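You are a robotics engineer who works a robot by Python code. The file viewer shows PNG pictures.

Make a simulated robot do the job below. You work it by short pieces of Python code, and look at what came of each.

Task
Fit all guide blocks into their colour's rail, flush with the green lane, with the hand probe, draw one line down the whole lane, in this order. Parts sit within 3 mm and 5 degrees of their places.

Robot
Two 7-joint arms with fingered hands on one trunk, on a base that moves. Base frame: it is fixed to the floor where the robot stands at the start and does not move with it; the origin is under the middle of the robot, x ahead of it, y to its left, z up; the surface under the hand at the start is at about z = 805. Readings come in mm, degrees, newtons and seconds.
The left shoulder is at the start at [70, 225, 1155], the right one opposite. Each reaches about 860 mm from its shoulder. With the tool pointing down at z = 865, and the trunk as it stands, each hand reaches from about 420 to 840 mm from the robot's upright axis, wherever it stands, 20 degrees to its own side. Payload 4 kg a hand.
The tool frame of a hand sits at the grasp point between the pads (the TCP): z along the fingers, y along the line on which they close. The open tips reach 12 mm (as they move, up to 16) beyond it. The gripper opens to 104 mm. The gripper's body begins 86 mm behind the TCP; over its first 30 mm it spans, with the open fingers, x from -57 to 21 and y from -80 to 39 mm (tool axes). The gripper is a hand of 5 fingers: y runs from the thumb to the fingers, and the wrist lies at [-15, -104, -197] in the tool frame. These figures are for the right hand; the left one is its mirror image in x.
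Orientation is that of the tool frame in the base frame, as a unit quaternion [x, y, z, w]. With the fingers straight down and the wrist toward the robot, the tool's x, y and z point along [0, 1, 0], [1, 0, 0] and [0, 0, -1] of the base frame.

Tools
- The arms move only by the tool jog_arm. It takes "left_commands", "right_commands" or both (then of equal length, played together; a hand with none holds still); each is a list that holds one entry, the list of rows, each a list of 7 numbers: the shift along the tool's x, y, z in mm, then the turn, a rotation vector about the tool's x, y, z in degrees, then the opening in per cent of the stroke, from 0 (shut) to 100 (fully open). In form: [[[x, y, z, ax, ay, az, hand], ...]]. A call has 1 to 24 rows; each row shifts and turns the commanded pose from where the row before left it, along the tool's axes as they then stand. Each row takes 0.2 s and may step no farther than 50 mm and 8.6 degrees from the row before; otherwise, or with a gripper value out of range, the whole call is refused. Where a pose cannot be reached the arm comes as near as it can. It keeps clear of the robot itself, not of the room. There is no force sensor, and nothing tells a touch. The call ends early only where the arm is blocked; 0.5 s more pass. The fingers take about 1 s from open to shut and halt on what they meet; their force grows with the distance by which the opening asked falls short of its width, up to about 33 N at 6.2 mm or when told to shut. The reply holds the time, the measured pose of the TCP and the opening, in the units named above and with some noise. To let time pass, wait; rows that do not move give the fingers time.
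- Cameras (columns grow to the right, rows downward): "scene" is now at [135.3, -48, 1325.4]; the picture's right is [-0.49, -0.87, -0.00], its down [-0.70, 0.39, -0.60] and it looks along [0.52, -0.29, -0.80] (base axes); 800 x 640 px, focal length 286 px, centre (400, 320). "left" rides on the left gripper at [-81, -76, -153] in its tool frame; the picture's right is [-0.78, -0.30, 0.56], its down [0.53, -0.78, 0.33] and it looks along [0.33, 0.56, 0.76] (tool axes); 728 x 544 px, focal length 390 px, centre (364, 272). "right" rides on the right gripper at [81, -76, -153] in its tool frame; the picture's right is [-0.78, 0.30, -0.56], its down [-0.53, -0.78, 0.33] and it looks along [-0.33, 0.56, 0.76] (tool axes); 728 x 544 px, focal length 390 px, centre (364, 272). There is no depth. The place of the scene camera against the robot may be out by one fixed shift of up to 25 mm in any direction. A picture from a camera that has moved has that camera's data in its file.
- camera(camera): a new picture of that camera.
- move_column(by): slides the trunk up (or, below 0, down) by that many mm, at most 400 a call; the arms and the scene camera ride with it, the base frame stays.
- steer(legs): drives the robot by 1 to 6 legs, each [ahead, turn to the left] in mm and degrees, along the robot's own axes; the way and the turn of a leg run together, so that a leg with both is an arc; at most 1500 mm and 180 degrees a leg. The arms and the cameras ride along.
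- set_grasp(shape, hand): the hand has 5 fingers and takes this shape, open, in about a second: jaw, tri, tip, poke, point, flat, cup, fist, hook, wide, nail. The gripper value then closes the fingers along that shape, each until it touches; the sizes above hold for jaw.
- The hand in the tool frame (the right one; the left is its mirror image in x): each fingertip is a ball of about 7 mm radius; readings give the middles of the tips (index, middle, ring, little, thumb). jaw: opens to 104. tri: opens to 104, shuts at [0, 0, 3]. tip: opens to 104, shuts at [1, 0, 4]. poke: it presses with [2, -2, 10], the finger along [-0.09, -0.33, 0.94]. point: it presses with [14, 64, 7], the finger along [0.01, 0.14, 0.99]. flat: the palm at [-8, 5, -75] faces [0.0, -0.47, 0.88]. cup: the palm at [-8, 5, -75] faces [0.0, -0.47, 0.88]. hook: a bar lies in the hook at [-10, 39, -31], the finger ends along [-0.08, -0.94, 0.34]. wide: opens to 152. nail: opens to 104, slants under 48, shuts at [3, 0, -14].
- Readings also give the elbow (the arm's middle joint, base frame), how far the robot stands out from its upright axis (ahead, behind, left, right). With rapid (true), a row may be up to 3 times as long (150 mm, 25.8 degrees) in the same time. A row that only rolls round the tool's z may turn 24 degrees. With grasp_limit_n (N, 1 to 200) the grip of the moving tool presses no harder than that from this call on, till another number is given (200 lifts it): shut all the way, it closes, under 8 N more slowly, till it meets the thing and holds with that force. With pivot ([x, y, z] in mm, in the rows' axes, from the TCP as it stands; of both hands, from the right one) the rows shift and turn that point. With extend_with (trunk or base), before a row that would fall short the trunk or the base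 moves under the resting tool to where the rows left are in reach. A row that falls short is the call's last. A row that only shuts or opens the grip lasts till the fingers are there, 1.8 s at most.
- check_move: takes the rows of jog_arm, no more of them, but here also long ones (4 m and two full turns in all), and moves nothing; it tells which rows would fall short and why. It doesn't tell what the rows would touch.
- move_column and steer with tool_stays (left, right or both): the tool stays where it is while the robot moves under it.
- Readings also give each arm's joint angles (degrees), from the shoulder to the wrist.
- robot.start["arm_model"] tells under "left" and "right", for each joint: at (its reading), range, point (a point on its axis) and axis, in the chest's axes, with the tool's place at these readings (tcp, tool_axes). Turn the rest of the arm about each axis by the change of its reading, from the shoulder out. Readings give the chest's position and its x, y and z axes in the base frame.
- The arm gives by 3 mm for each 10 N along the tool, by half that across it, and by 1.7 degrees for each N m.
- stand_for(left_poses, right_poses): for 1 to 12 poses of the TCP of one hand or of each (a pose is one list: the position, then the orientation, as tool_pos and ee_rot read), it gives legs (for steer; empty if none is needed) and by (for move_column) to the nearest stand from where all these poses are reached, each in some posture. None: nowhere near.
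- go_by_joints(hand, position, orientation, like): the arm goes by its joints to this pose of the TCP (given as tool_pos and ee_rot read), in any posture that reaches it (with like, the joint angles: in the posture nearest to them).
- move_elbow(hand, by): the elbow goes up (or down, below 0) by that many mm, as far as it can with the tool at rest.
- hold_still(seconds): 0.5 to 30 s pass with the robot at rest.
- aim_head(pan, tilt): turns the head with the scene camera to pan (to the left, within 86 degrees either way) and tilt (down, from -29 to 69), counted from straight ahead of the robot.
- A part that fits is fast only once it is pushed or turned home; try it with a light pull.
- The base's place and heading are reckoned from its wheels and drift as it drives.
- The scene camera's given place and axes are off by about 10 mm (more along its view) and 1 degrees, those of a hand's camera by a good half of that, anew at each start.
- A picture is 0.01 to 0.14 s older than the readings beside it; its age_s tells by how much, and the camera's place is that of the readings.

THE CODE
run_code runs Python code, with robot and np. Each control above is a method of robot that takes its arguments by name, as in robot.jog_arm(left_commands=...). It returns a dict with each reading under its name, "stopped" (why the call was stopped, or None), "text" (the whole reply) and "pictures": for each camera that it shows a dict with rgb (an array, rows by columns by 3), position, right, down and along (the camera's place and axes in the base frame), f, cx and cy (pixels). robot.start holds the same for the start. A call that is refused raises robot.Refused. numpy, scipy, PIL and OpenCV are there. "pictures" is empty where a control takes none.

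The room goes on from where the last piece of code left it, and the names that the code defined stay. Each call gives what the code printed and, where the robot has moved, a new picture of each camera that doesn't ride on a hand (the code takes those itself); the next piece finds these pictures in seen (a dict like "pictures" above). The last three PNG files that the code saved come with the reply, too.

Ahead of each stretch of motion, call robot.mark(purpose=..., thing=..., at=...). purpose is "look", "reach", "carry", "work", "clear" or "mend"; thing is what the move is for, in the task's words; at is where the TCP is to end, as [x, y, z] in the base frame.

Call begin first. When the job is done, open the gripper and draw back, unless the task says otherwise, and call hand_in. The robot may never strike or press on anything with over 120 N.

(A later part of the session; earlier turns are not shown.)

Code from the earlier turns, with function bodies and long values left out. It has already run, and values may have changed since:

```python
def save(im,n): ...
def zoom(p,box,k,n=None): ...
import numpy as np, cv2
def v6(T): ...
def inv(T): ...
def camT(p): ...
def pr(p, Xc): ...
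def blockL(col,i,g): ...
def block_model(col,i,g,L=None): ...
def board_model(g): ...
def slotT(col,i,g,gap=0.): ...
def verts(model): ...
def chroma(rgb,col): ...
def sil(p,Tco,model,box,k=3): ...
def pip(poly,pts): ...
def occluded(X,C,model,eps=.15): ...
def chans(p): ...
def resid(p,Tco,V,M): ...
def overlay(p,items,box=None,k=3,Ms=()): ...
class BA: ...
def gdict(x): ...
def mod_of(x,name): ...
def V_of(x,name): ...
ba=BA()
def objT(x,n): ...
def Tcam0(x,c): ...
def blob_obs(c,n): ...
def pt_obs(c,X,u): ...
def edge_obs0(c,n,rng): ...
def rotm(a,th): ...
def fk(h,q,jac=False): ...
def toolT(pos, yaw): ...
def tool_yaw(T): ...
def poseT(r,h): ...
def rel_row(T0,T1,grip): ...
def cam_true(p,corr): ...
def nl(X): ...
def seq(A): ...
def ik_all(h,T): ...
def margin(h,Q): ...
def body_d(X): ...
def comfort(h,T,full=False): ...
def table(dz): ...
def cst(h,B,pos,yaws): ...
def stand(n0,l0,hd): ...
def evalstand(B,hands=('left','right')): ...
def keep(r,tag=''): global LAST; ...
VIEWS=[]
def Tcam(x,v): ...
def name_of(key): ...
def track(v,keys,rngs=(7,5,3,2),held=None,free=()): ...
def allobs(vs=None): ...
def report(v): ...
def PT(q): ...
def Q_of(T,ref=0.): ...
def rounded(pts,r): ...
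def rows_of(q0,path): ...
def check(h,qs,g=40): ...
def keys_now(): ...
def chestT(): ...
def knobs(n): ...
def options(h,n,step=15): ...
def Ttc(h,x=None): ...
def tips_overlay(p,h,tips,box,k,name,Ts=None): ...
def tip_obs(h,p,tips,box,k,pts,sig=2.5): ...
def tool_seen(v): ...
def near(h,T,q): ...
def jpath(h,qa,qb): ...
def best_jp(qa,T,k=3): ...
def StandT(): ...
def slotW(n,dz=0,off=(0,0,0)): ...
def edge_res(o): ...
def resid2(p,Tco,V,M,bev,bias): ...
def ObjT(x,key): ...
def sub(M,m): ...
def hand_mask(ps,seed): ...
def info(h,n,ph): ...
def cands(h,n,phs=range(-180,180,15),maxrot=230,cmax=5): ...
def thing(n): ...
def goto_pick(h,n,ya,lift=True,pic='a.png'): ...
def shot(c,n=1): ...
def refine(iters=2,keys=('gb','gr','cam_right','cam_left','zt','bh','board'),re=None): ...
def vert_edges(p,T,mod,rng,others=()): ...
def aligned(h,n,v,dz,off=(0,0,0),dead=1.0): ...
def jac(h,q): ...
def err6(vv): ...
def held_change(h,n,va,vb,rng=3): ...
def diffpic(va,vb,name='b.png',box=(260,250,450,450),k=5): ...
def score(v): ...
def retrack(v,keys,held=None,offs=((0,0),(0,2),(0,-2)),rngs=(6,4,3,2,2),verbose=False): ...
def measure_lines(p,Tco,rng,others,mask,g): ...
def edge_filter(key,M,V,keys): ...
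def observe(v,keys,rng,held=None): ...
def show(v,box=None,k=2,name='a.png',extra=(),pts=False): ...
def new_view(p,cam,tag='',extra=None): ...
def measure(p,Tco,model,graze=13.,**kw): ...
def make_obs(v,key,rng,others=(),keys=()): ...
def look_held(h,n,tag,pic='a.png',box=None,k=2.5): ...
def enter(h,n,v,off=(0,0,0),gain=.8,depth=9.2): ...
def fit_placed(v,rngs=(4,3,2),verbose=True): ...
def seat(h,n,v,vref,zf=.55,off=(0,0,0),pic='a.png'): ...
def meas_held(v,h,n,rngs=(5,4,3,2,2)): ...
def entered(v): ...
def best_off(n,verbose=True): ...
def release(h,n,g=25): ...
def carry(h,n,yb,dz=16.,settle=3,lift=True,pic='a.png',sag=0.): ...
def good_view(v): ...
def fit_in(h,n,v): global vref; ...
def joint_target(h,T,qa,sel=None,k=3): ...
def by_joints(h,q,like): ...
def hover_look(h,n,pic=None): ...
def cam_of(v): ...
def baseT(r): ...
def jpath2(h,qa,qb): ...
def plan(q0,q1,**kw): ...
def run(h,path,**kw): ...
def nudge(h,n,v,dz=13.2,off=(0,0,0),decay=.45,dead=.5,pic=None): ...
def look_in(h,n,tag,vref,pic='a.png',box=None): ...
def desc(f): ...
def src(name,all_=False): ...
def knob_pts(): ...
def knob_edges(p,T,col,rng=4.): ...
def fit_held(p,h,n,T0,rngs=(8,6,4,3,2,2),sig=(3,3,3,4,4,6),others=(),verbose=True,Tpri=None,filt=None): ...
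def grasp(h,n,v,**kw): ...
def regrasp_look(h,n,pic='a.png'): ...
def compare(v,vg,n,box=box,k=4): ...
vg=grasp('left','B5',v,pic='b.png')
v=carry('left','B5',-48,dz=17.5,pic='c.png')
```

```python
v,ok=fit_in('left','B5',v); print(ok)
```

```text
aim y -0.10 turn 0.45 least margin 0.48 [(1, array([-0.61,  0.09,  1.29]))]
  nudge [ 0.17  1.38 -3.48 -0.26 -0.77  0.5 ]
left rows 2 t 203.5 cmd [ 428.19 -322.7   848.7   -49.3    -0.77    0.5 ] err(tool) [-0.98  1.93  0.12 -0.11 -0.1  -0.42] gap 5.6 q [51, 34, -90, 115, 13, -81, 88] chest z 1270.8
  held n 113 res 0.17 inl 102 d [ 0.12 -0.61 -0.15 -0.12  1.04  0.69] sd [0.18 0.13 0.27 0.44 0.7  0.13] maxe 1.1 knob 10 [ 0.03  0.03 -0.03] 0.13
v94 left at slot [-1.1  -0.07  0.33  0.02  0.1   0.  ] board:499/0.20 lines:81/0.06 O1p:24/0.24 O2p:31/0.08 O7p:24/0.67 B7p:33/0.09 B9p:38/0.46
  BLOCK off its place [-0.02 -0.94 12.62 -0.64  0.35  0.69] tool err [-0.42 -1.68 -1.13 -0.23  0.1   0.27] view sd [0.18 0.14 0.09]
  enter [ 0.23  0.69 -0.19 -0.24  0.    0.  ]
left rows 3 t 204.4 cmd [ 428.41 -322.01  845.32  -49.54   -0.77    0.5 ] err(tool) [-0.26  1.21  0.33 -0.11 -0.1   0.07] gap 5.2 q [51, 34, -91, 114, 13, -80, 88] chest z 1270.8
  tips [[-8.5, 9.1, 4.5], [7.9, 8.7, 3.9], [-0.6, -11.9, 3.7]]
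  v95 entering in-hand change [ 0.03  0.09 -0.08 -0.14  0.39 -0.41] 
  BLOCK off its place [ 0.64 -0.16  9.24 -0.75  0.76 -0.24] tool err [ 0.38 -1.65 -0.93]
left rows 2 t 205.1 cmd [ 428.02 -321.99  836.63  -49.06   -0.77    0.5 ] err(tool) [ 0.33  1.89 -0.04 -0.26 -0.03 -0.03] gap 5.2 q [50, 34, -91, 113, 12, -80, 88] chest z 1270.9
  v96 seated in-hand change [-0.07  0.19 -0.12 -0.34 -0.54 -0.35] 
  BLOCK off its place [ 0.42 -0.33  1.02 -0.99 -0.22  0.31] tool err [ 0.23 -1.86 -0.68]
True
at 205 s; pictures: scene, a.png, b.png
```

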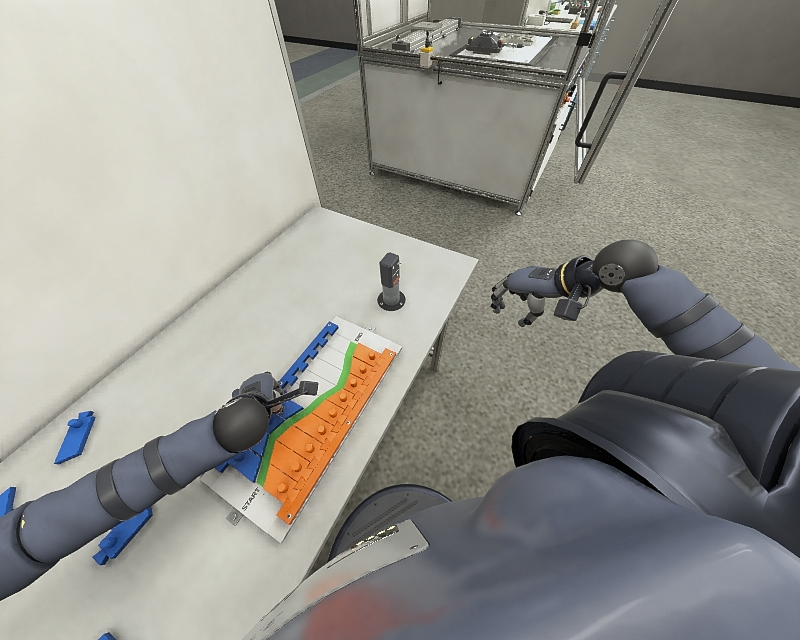

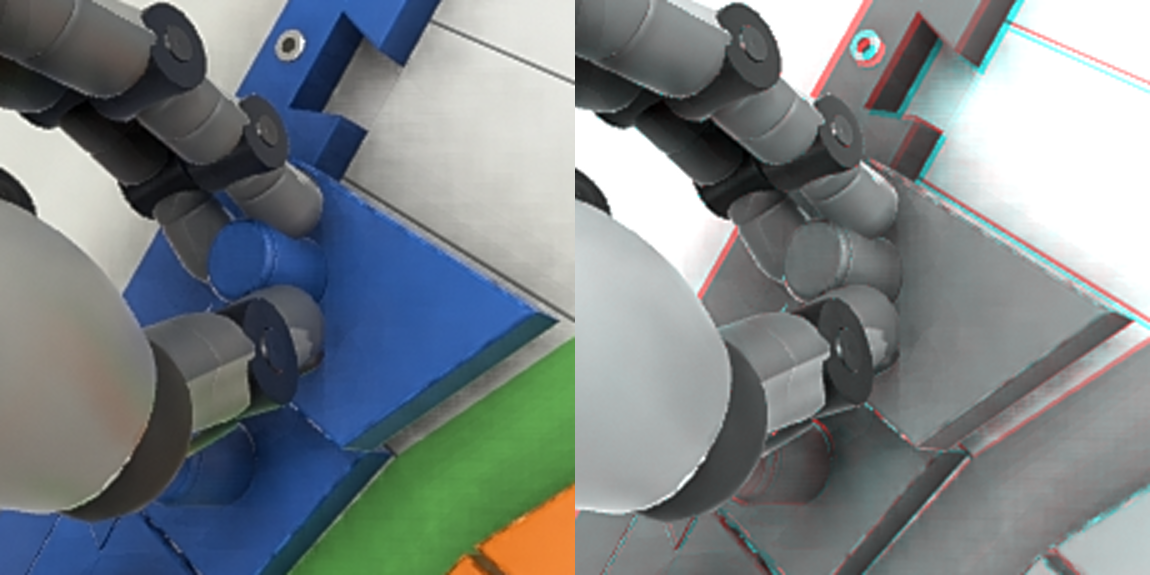

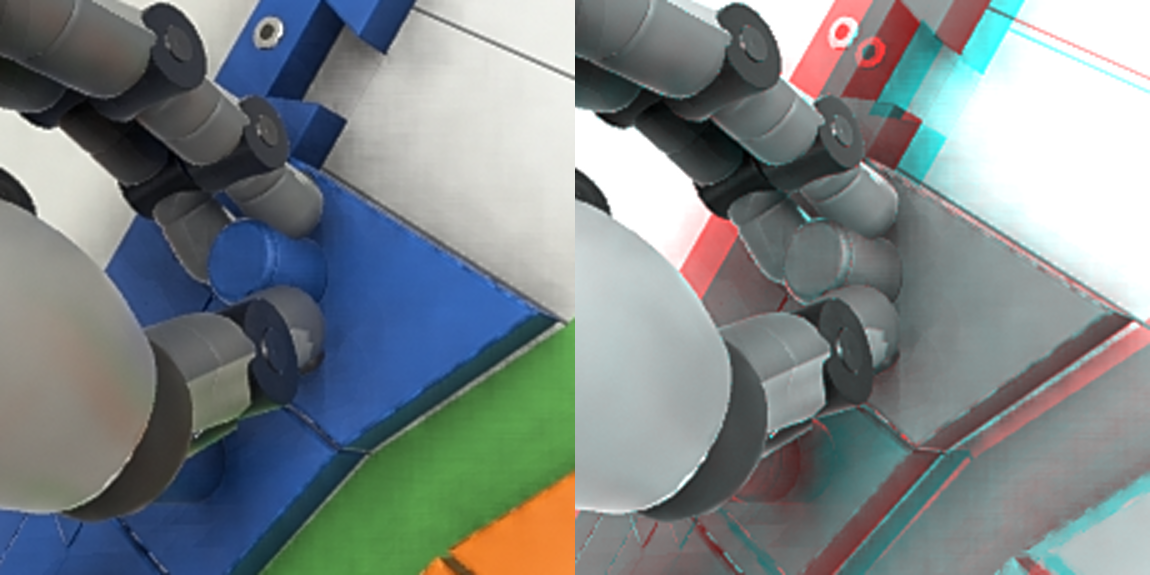

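```python
def faces(h,n,ph):
    g=gdict(ba.x); mod=mod_of(ba.x,n); Tcb=inv(Ttc(h))@inv(toolT([-g['k'],0,24],ph)); C=inv(Tcb)[:3,3]; P_=mod[0]['poly']; out=[]
    for j in (0,1,2):
        a,b=P_[j],P_[j+1]; no=np.array([(b-a)[1],-(b-a)[0],0])/np.linalg.norm(b-a); d=C-np.r_[(a+b)/2,5]; out.append(int(round(np.degrees(np.arcsin(no@d/np.linalg.norm(d))))))
    return out
for n in ['B8']:
    print(n, knobs(n)[0][:3,3], knobs(n)[1][:3,3]); 
    for c in cands('left',n,range(-45,46,15)): print('   ',c,faces('left',n,c[0]))
for n in ['B6','B3','B2','B1']: print(n,[(ph,faces('left',n,ph)) for ph in range(-45,46,15)])
```

```text
B8 [503.54  94.71 801.47] [ 417.93 -362.77  810.65]
    (-45, -240, -61, 370, 0.0, 0.26) [-9, 18, -3]
    (-30, -225, -46, 355, 0.0, 0.26) [-17, 14, 6]
    (-15, -210, -31, 340, 0.0, 0.23) [-24, 7, 14]
    (0, -195, -16, 325, 0.0, 0.27) [-31, 0, 21]
    (15, -180, -1, 310, 0.1, 0.31) [-35, -8, 26]
    (30, -165, 14, 295, 0.3, 0.3) [-38, -16, 28]
    (45, -150, 29, 280, 0.4, 0.29) [-38, -24, 28]
B6 [(-45, [-9, 12, -3]), (-30, [-17, 6, 6]), (-15, [-25, -2, 14]), (0, [-31, -10, 21]), (15, [-35, -19, 26]), (30, [-38, -26, 28]), (45, [-37, -33, 28])]
B3 [(-45, [-9, 14, -3]), (-30, [-17, 14, 6]), (-15, [-25, 11, 14]), (0, [-31, 6, 21]), (15, [-36, 0, 26]), (30, [-38, -7, 28]), (45, [-37, -14, 28])]
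B2 [(-45, [-9, 17, -3]), (-30, [-17, 20, 6]), (-15, [-25, 19, 14]), (0, [-31, 16, 20]), (15, [-35, 11, 25]), (30, [-38, 4, 28]), (45, [-37, -3, 28])]
B1 [(-45, [-9, 23, -3]), (-30, [-17, 23, 6]), (-15, [-24, 20, 13]), (0, [-31, 15, 20]), (15, [-35, 9, 25]), (30, [-38, 2, 28]), (45, [-38, -6, 28])]
at 205 s; pictures: scene
```

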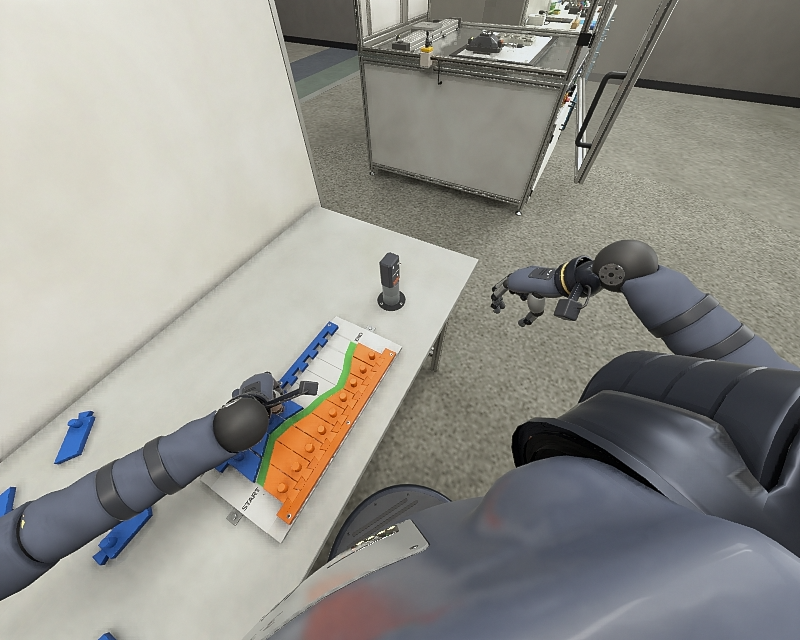

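```python
release('left','B5')
v=goto_pick('left','B8',-190,pic='a.png'); print(LAST['left_elbow'])
```

```text
left rows 1 t 206.6 cmd [ 428.02 -321.99  836.63  -49.06   -0.77    0.5 ] err(tool) [ 0.67  2.03  2.76 -0.11 -0.1  -0.03] gap 23.9 q [50, 34, -91, 113, 12, -79, 88] chest z 1270.8
left rows 18 t 210.9 cmd [ 503.54   94.71  866.27 -190.      0.      0.  ] err(tool) [-0.85 -1.43  1.57 -0.24  0.1  -0.02] gap 36.0 q [74, 94, -118, 115, 105, -71, -132] chest z 1270.8
v97 left hover B8 [-0.64 -0.06  0.07 -0.01 -0.03 -0.  ] B8:177/0.15
  tool seen - cmd [-0.13 -0.59 -1.5  -0.05 -0.24  0.1 ]
[533.3, 289.2, 1260.5]
at 211 s; pictures: scene, a.png
```

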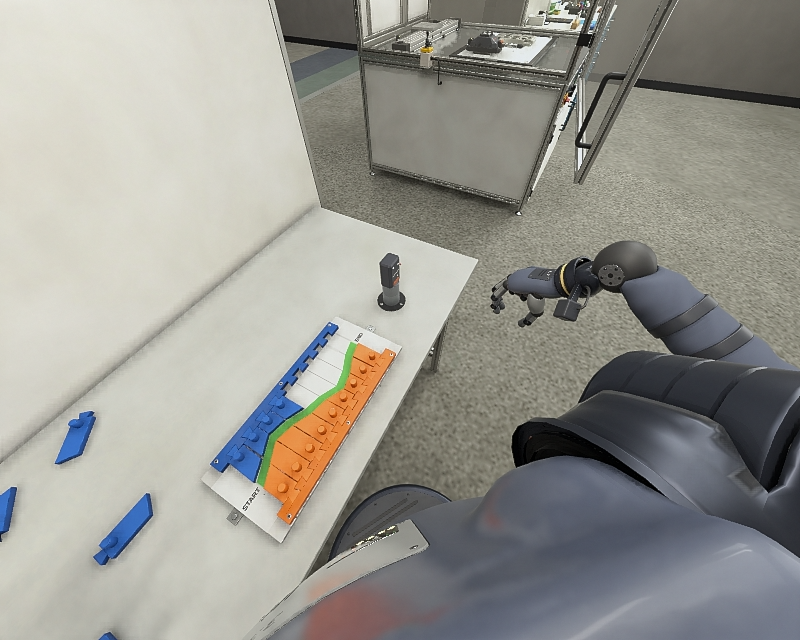

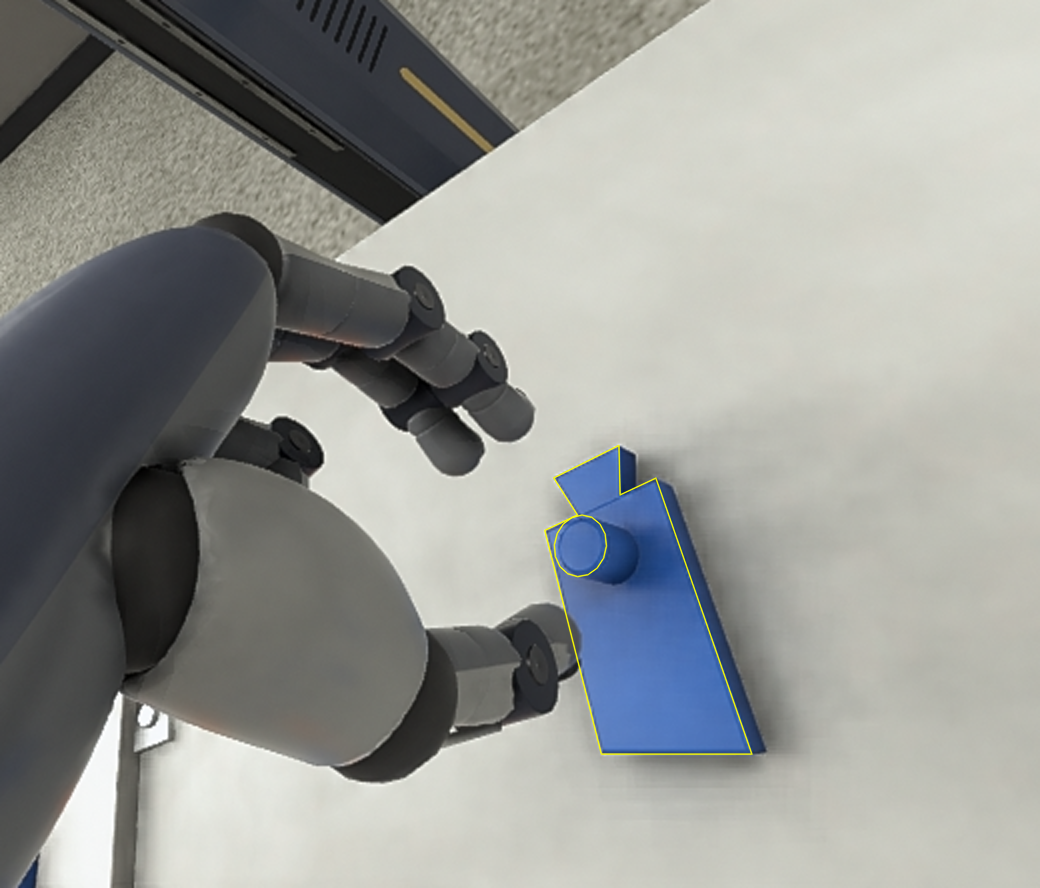

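```python
vg=grasp('left','B8',v,pic=None)
v=carry('left','B8',-11,dz=17.5,pic='c.png'); compare(v,vg,'B8',(300,285,480,500),2.6); print(v['Mh']['e'])
```

```text
left rows 4 t 213.1 cmd [ 503.72   94.52  826.88 -190.      0.      0.  ] err(tool) [ 1.92 -1.33 -0.12 -0.24  0.1   0.07] gap 7.3 q [70, 88, -120, 110, 106, -64, -134] chest z 1270.7
  tips [[-9.4, 9.6, 3.5], [8.9, 8.2, 3.7], [1.2, -13.8, 2.2]]
v98 left grasp B8 [0. 0. 0. 0. 0. 0.] 
  held n 265 res 0.09 inl 263 d [-0.5  -0.94  0.98  0.3   0.07 -1.26] sd [0.08 0.14 0.22 0.31 0.25 0.11] maxe 0.8 knob 0 None 
  knob foot in tool [-0.3  -0.57 23.53] sz 0.60 tool err [-0.    0.72 -0.89]
left rows 24 t 218.4 cmd [ 417.95 -362.4   851.74  -10.16    0.      0.  ] err(tool) [ 1.17  0.86 -1.46  0.01  0.16 -0.35] gap 5.8 q [48, 15, -82, 98, 16, -108, 113] chest z 1270.0
  elbow [500.9, -79.8, 1057.8]
  held n 189 res 0.13 inl 183 d [ 1.13 -0.99 -0.05 -0.05  2.61 -6.38] sd [0.08 0.15 0.2  0.52 0.35 0.16] maxe 1.4 knob 11 [-0.08  0.19 -0.02] 0.2
v99 left over slot [ 1.22 -0.87  0.48 -0.03  0.01  0.02] board:415/0.17 lines:58/0.18 B1:21/0.26 B2:36/0.19 B3:73/0.23 B4p:43/0.29 B7p:37/0.20
  BLOCK off its place [ 0.76 -3.32 16.89  0.28  2.83 -6.1 ] tool err [ 0.38 -0.95  0.23  0.17 -0.07  0.27] view sd [0.06 0.12 0.05]
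  placed B4p [ 0.06  0.31 -1.6 ] B7p [ 0.36 -0.24  0.39]
{(0, 0): (2, -0.0), (1, 0): (31, 0.0), (2, 1): (24, 0.3), (2, 5): (3, 0.1), (3, 0): (1, 0.0), (3, 5): (3, 0.3), (4, 1): (3, 0.1), (5, 0): (3, 0.0), (10, 0): (66, 0.2), (10, 2): (51, -0.3), (16, 1): (2, 0.2)}
at 218 s; pictures: scene, c.png, a.png
```

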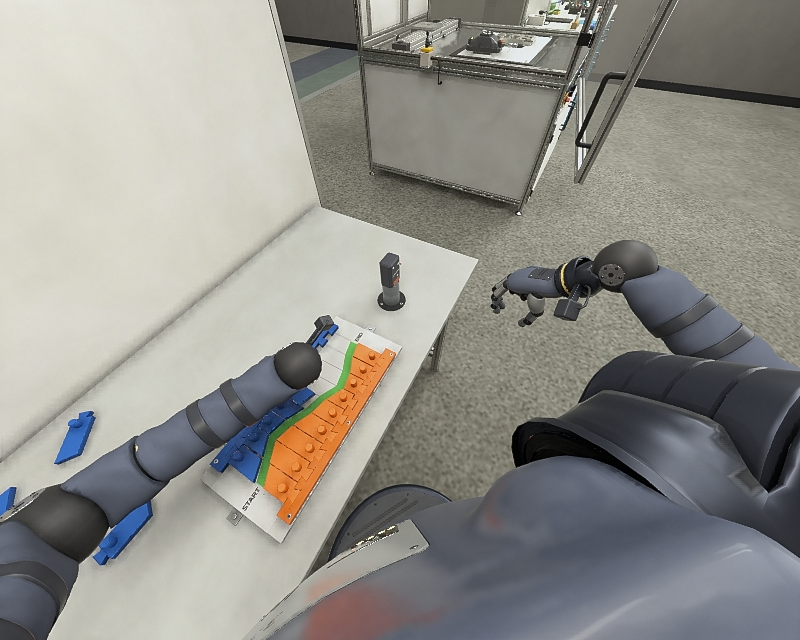

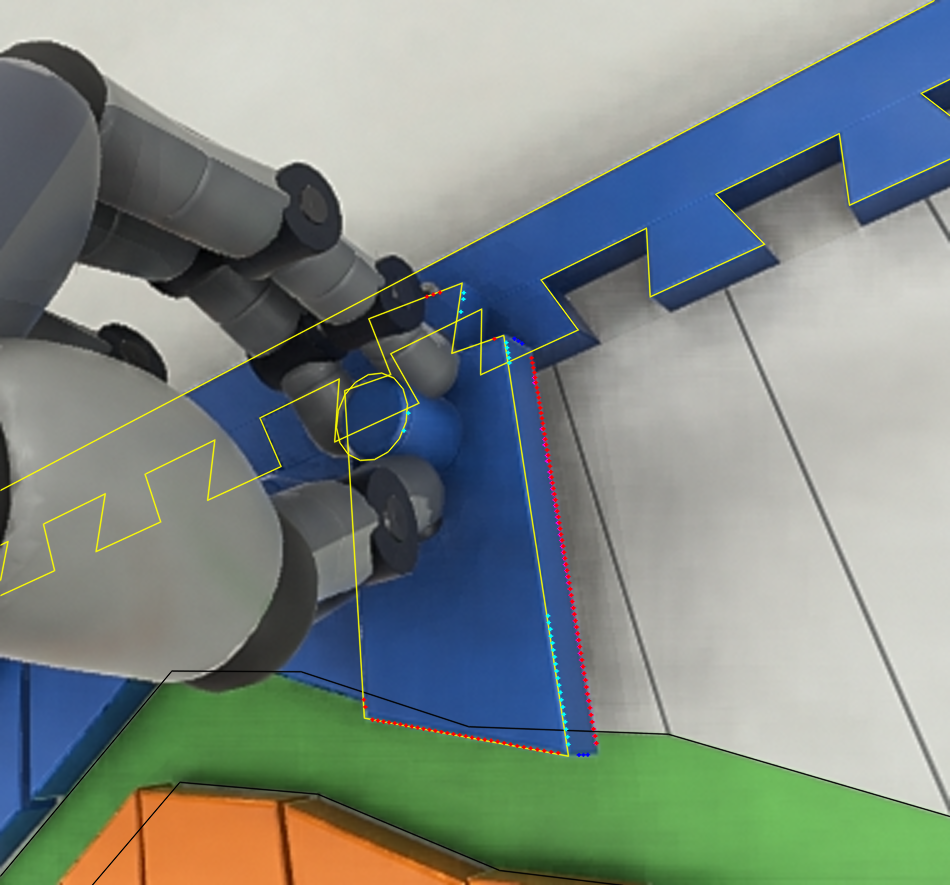

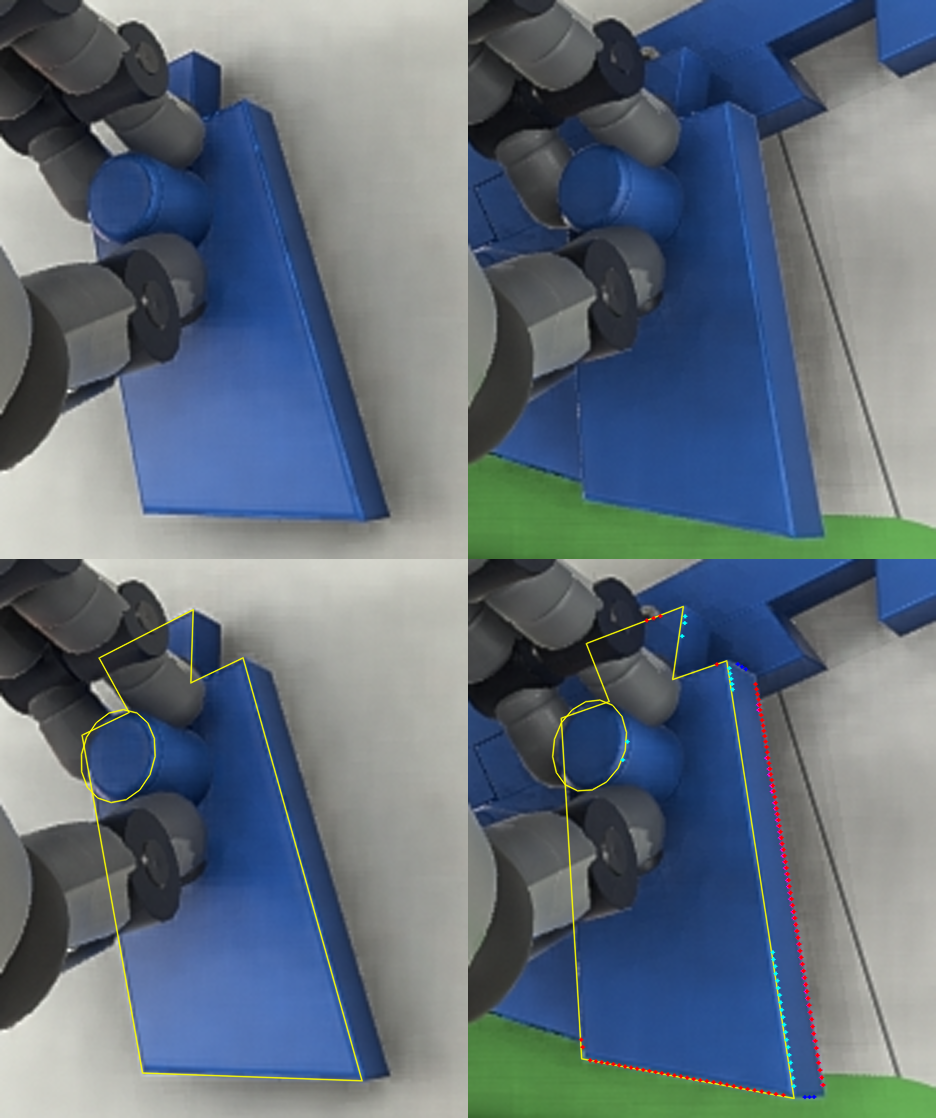

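```python
print(LAST['left_fingertips'])
v,ok=fit_in('left','B8',v); print(ok)
```

```text
[[-10.0, 9.0, 3.7], [9.0, 6.9, 3.2], [25.4, -4.1, -64.3], [36.8, -5.7, -70.7], [1.4, -12.3, 2.5]]
  aim y -0.05 turn 0.20 least margin 0.53 [(1, array([-0.34, -0.23,  0.22]))]
  nudge [-0.74  1.52 -4.22  6.3  -2.4  -0.37]
left rows 2 t 219.2 cmd [ 417.21 -360.88  847.52   -3.86   -2.4    -0.37] err(tool) [-0.21  3.09  0.45 -0.13  0.05 -0.21] gap 6.0 q [47, 13, -82, 95, 14, -111, 118] chest z 1270.0
  held n 189 res 0.12 inl 184 d [ 1.18 -1.25  0.13  0.88  2.12 -6.76] sd [0.09 0.16 0.2  0.52 0.35 0.15] maxe 1.4 knob 10 [-0.05  0.13 -0.07] 0.22
v100 left at slot [ 0.62 -0.59 -0.54 -0.02  0.04 -0.09] board:383/0.16 lines:49/0.22 B1:32/0.23 B2:62/0.22 B3:72/0.25 B4p:49/0.12 B7p:16/0.19
  BLOCK off its place [ 2.12 -0.5  12.9   1.19 -0.11 -0.22] tool err [ 1.3  -1.32 -0.53  0.1  -0.13  0.21] view sd [0.06 0.1  0.05]
  nudge [-1.86  1.23  0.38  0.44  0.17 -0.77]
left rows 2 t 219.8 cmd [ 415.35 -359.65  847.9    -3.42   -2.22   -1.14] err(tool) [ 0.85  1.38  0.53 -0.07  0.24 -0.18] gap 5.7 q [47, 13, -83, 96, 14, -111, 119] chest z 1271.8
  held n 183 res 0.13 inl 179 d [ 1.13 -0.89 -0.27 -1.29  1.69  0.8 ] sd [0.07 0.13 0.2  0.44 0.32 0.14] maxe 1.6 knob 14 [ 0.    0.23 -0.12] 0.16
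v101 left at slot [-0.49 -1.23 -0.13 -0.02  0.02  0.04] board:410/0.16 lines:44/0.25 B1:33/0.28 B2:61/0.27 B3:73/0.23 B4p:55/0.20 B7p:19/0.17
  BLOCK off its place [ 0.34  1.49 12.72 -1.82 -0.59  7.71] tool err [ 1.62 -1.49 -0.8   0.18 -0.09  0.2 ] view sd [0.06 0.1  0.05]
STOP: odd view
False
at 220 s; pictures: scene
```

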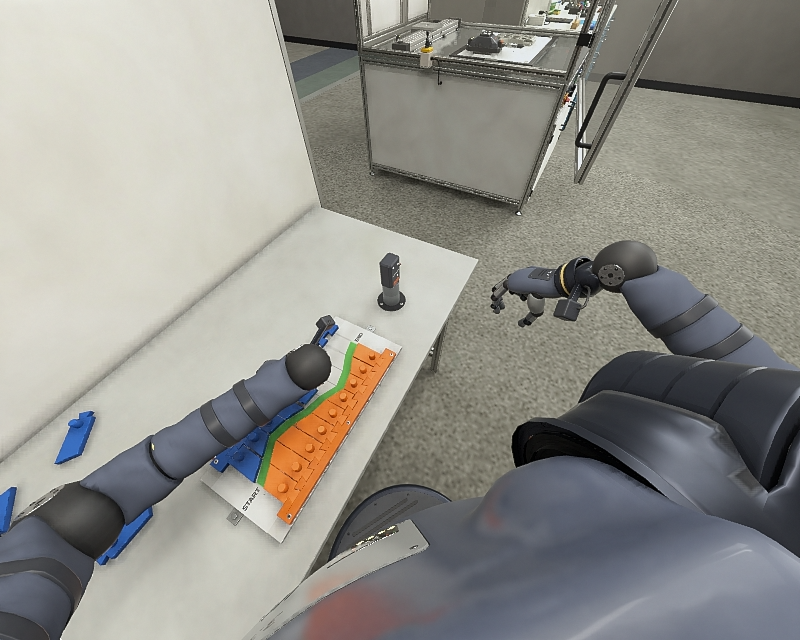

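```python
print(LAST['left_fingertips'])
vprev=VIEWS[-2]
v=look_held('left','B8','at slot',pic=None)
r=robot.camera(camera='left'); print(r.get('left_fingertips'), r.get('clock'))
box=(280,255,480,500)
save(np.concatenate([zoom(vprev['p'],box,2.6),overlay(v['p'],[(v['Tcb'],mod_of(ba.x,'B8'))],box,2.6,[v['Mh']])],1),'a.png')
```

```text
[[-8.7, 10.0, 3.7], [8.8, 7.5, 3.9], [25.4, -4.1, -64.3], [36.8, -5.7, -70.7], [0.4, -11.8, 2.6]]
  held n 188 res 0.12 inl 183 d [ 1.13 -0.9  -0.22 -1.41  1.66  0.78] sd [0.08 0.13 0.2  0.45 0.33 0.14] maxe 1.7 knob 14 [ 0.03  0.23 -0.17] 0.17
v102 left at slot [-0.49 -1.23 -0.13 -0.02  0.02  0.04] board:411/0.16 lines:44/0.25 B1:33/0.29 B2:61/0.24 B3:73/0.22 B4p:56/0.18 B7p:19/0.17
  BLOCK off its place [ 0.36  1.45 12.78 -1.93 -0.63  7.69] tool err [ 1.62 -1.49 -0.8   0.18 -0.09  0.2 ] view sd [0.06 0.1  0.05]
None None
at 220 s; pictures: a.png
```

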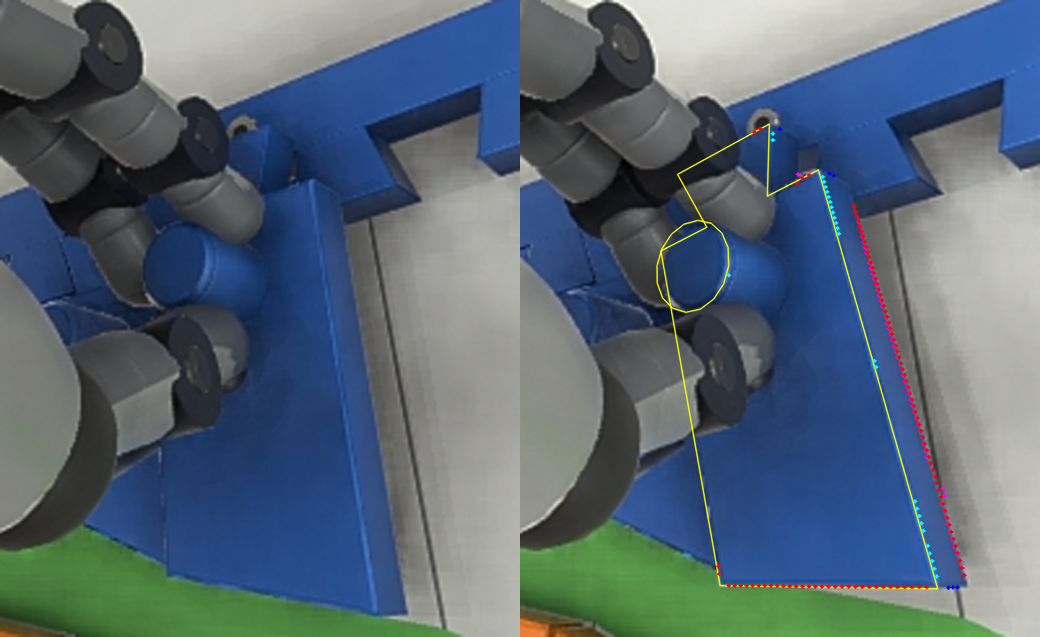

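```python
off=best_off('B8')
v=nudge('left','B8',v,13.3,off=off,dead=.4,decay=0); print(LAST['left_fingertips'])
e=v6(v['e'])-[0,off[1],0,0,0,off[2]]
if good_view(v) and np.abs(e[:2]).max()<1.25 and np.abs(e[3:5]).max()<1.4 and abs(e[5])<.9:
    vref=v; v=enter('left','B8',v,off=off,gain=.8); print(entered(v))
    if entered(v): v=seat('left','B8',v,vref,off=off,pic='b.png')
```

```text
aim y -0.05 turn 0.20 least margin 0.53 [(1, array([-0.34, -0.23,  0.22]))]
  nudge [-0.19  0.06  0.56 -7.52 -0.08  1.56]
left rows 2 t 220.4 cmd [ 415.16 -359.6   848.46  -10.94   -2.3     0.42] err(tool) [-1.42  2.16 -0.27 -0.09  0.13 -0.14] gap 5.7 q [49, 14, -85, 98, 14, -108, 114] chest z 1271.8
  held n 187 res 0.12 inl 180 d [ 1.11 -1.1  -0.16 -0.97  2.3   2.31] sd [0.07 0.14 0.2  0.45 0.31 0.13] maxe 2.0 knob 12 [ 0.01  0.16 -0.11] 0.16
v103 left at slot [ 0.06 -0.11  0.23 -0.08  0.04  0.04] board:426/0.17 lines:49/0.15 B3:64/0.25 B4p:40/0.26 B5p:12/0.28 B7p:35/0.23
  BLOCK off its place [-0.54 -0.23 13.59  0.02  0.21  1.58] tool err [ 1.2  -1.88 -0.36  0.18 -0.1   0.05] view sd [0.08 0.13 0.05]
[[-8.7, 10.0, 3.7], [8.8, 7.5, 3.9], [25.4, -4.1, -64.3], [36.8, -5.7, -70.7], [0.4, -11.8, 2.6]]
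at 220 s; pictures: scene
```

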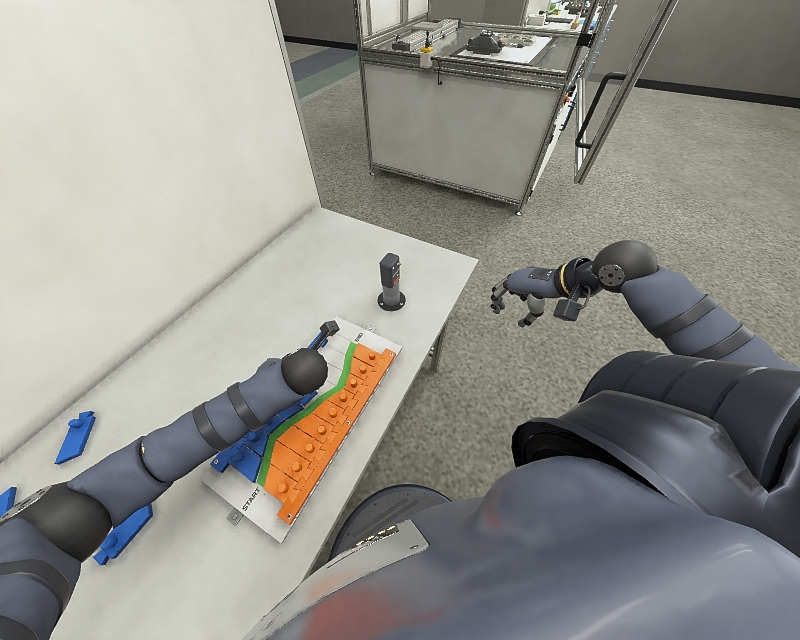

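```python
vref=v; v=enter('left','B8',v,off=(0,-.05,0.),gain=.85); print(entered(v))
if entered(v): v=seat('left','B8',v,vref,off=off,pic='b.png')
```

```text
enter [ 0.62  0.37 -1.18 -1.58  0.    0.  ]
left rows 3 t 221.5 cmd [ 415.78 -359.23  844.08  -12.52   -2.3     0.42] err(tool) [-0.01  0.76 -0.49 -0.08  0.16 -0.09] gap 5.7 q [48, 15, -86, 98, 14, -107, 113] chest z 1271.8
  tips [[-8.7, 10.0, 3.7], [9.9, 7.4, 2.8], [0.4, -11.8, 2.6]]
  v104 entering in-hand change [ 0.03  0.12 -0.5  -0.18 -0.22  1.34] 
  BLOCK off its place [-1.02  0.07  8.18 -0.11 -0.04  1.44] tool err [ 0.13 -1.82 -0.96]
False
at 221 s; pictures: scene, a.png
```

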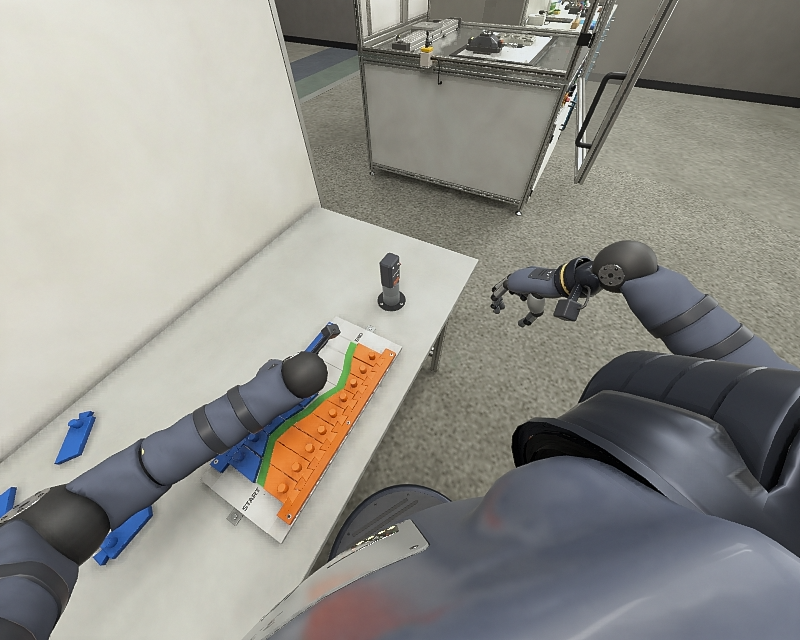

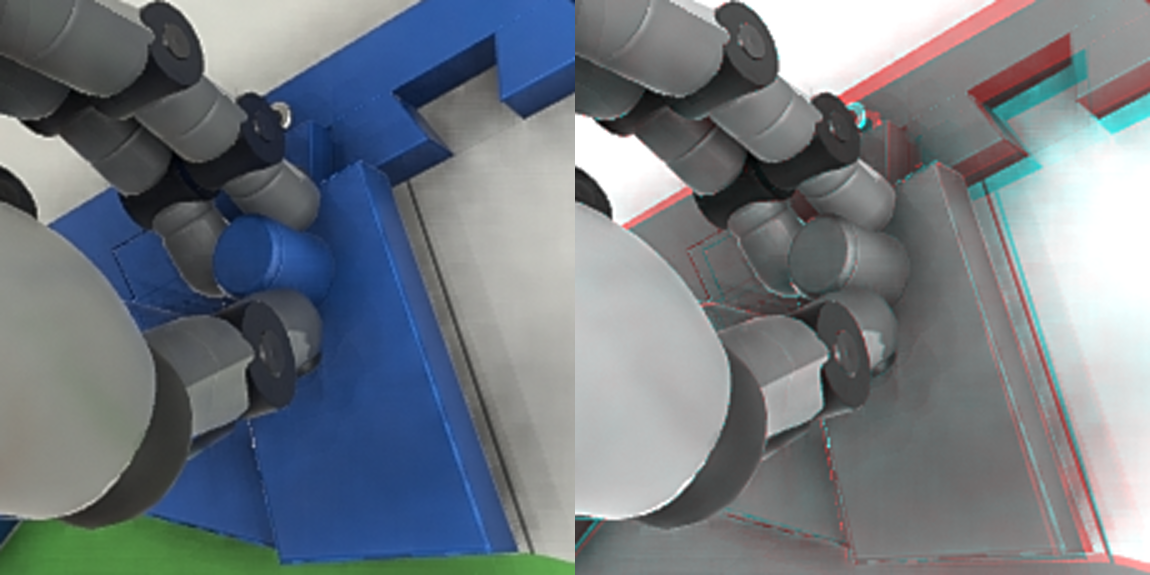

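```python
v=seat('left','B8',v,vref,off=(0,0,-1.2),pic='b.png')
for n in ['B6']:
    print(n, knobs(n)[0][:3,3], knobs(n)[1][:3,3]); 
    for c in cands('left',n,range(-180,46,15)): print('   ',c,faces('left',n,c[0]))
```

```text
left rows 2 t 222.2 cmd [ 416.49 -358.96  836.45  -14.37   -2.3     0.42] err(tool) [-0.3   1.76  1.82 -0.    0.11 -0.15] gap 5.7 q [48, 16, -86, 98, 13, -105, 112] chest z 1271.8
  v105 seated in-hand change [-0.12 -0.05  0.11  0.02 -0.29  1.52] 
  BLOCK off its place [-0.31  0.49  0.77 -0.   -0.19 -0.22] tool err [ 0.51 -1.33 -1.39]
B6 [618.11 -34.61 801.47] [ 406.72 -401.17  810.65]
    (-180, -107, -196, 182, 0.0, 0.25) [19, -21, -28]
    (-165, -92, -181, 167, 0.0, 0.25) [24, -14, -33]
    (-150, -77, -166, 152, 0.0, 0.27) [28, -7, -36]
    (-135, -62, -151, 137, 0.0, 0.29) [28, 0, -38]
    (-120, -47, -136, 122, 0.0, 0.26) [27, 6, -36]
    (-105, -32, -121, 107, 0.0, 0.3) [22, 12, -33]
    (-90, -17, -106, 92, 0.0, 0.25) [16, 15, -27]
    (-75, -2, -91, 103, 0.0, 0.23) [8, 17, -20]
    (-60, 13, -76, 118, 0.0, 0.24) [0, 16, -12]
    (-45, 28, -61, 133, 0.1, 0.23) [-9, 12, -3]
    (-30, 43, -46, 148, 0.1, 0.3) [-17, 6, 6]
    (-15, 58, -31, 163, 0.1, 0.29) [-25, -2, 14]
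    (0, 73, -16, 178, 0.1, 0.33) [-31, -10, 21]
at 222 s; pictures: scene, b.png
```

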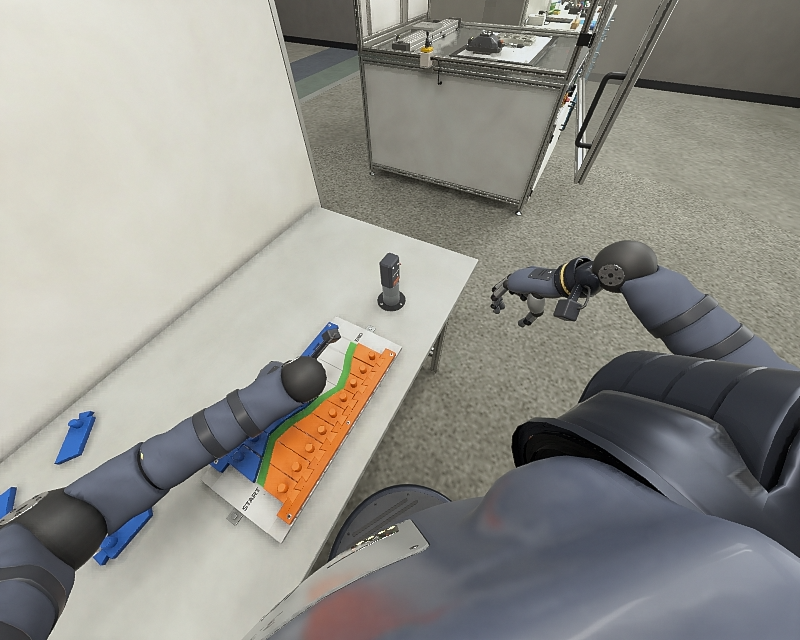

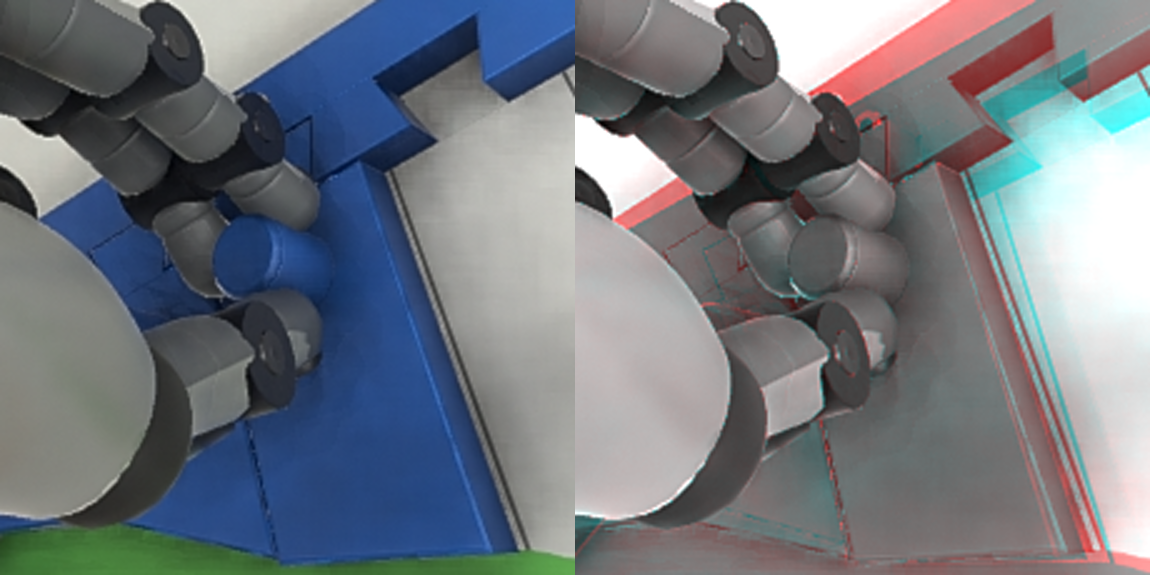

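```python
release('left','B8')
v=goto_pick('left','B6',21,pic='a.png'); print(LAST['left_elbow'])
```

```text
left rows 1 t 223.7 cmd [ 416.49 -358.96  836.45  -14.37   -2.3     0.42] err(tool) [ 1.03  0.93  1.2   0.02  0.27 -0.14] gap 31.1 q [48, 16, -86, 98, 13, -105, 112] chest z 1271.8
left rows 10 t 226.2 cmd [618.11 -34.61 866.27  21.     0.     0.  ] err(tool) [-1.81  1.12  0.67 -0.06 -0.09 -0.1 ] gap 40.1 q [33, 75, -71, 125, 26, -92, 130] chest z 1271.6
v106 left hover B6 [-0.07 -0.48 -1.11  0.02 -0.   -0.11] B1:46/0.25 B2:114/0.19 B3:116/0.21 B6:88/0.17
  tool seen - cmd [ 1.24 -2.47 -1.7   0.12 -0.2  -0.17]
[565.4, 221.3, 1185.2]
at 226 s; pictures: scene, a.png
```

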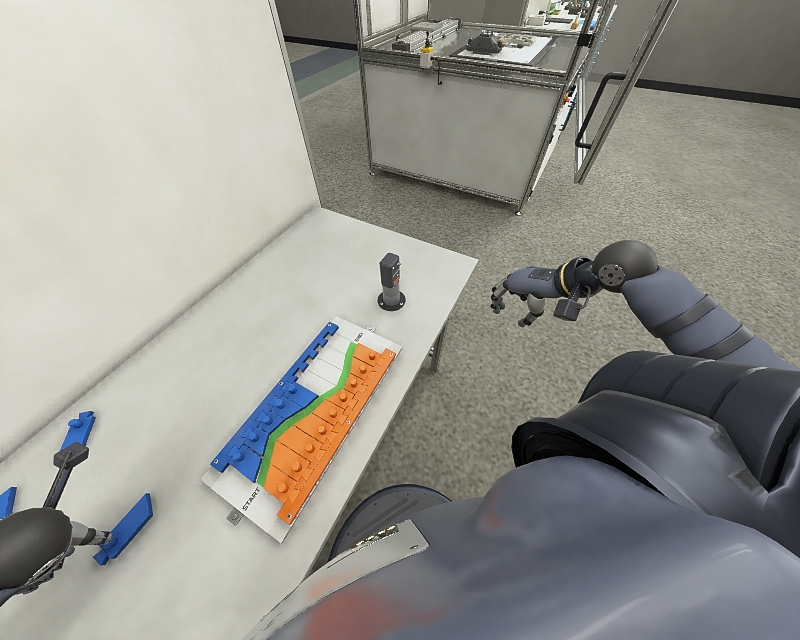

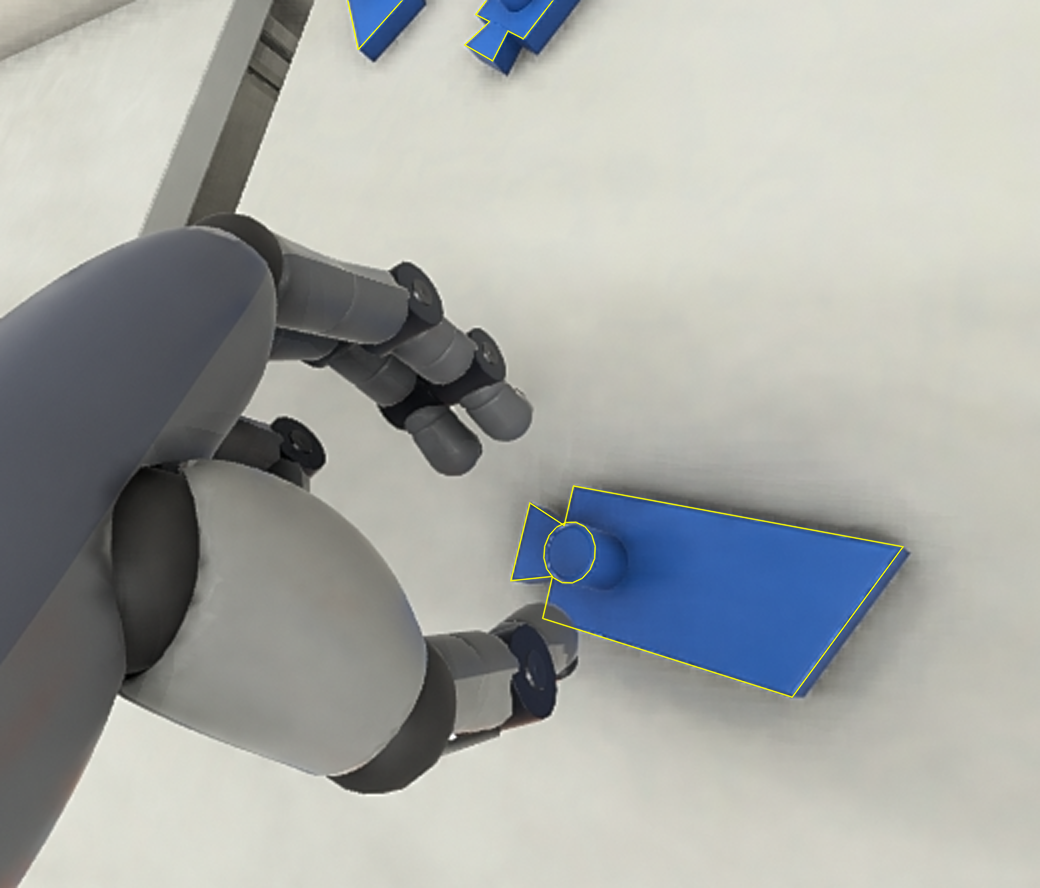

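```python
KOFF=np.array([-.7,.5])
vg=grasp('left','B6',v,pic=None)
v=carry('left','B6',-68,dz=18.5,pic='c.png'); compare(v,vg,'B6',(300,300,580,470),2.); print(v['Mh']['e'])
```

```text
left rows 4 t 228.7 cmd [617.39 -34.45 826.96  21.     0.     0.  ] err(tool) [-1.4  -1.5   1.06 -0.13 -0.19 -0.1 ] gap 7.7 q [30, 71, -73, 120, 22, -89, 132] chest z 1271.6
  tips [[-10.5, 8.6, 3.9], [9.1, 12.9, 3.4], [0.5, -10.4, 1.0]]
v107 left grasp B6 [-0.07 -0.71 -0.42 -0.    0.03  0.05] B1:55/0.36 B2:116/0.24
  held n 224 res 0.18 inl 223 d [ 1.58 -0.38  0.37  1.    0.09  1.08] sd [0.11 0.08 0.27 0.3  0.25 0.07] maxe 0.5 knob 0 None 
  knob foot in tool [ 2.73  2.64 23.72] sz 0.60 tool err [-0.42 -2.19 -1.4 ]
left rows 17 t 232.2 cmd [ 402.65 -399.46  852.92  -69.78    0.      0.  ] err(tool) [ 1.13  2.27  1.12  0.19  0.27 -0.07] gap 7.0 q [54, 26, -87, 102, 22, -66, 65] chest z 1271.7
  elbow [548.1, -38.1, 1092.1]
  held n 208 res 0.14 inl 194 d [ 0.21 -0.03 -0.08  0.47 -0.02 -0.13] sd [0.1  0.09 0.19 0.4  0.3  0.08] maxe 0.6 knob 10 [ 0.01  0.03 -0.14] 0.13
v108 left over slot [ 0.04  0.02  0.03  0.02  0.03 -0.02] board:303/0.19 lines:44/0.06 O2p:27/0.23 O5p:65/0.20 O6p:25/0.48 O7p:20/0.48 O8p:29/0.37 B8p:53/0.60
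  BLOCK off its place [ 2.   -1.   16.75  1.96  0.19 -0.01] tool err [ 1.38 -1.68 -1.57  0.21 -0.03  0.12] view sd [0.21 0.19 0.09]
  placed O2p [-0.91  0.42  0.95] O5p [ 0.04  0.38 -0.77] O6p [-0.17 -0.47  0.97] O7p [-0.84  0.26  0.41] O8p [ 0.33 -0.58  0.18] B8p [-0.32  0.43 -0.29]
{(0, 0): (33, 0.1), (1, 1): (42, -0.4), (1, 5): (3, -0.1), (2, 0): (56, 0.1), (2, 5): (3, 0.1), (5, 0): (3, -0.0), (9, 0): (24, -0.0), (9, 2): (40, -0.0), (16, 1): (3, 0.2), (16, 3): (1, 0.1)}
at 232 s; pictures: scene, c.png, a.png
```

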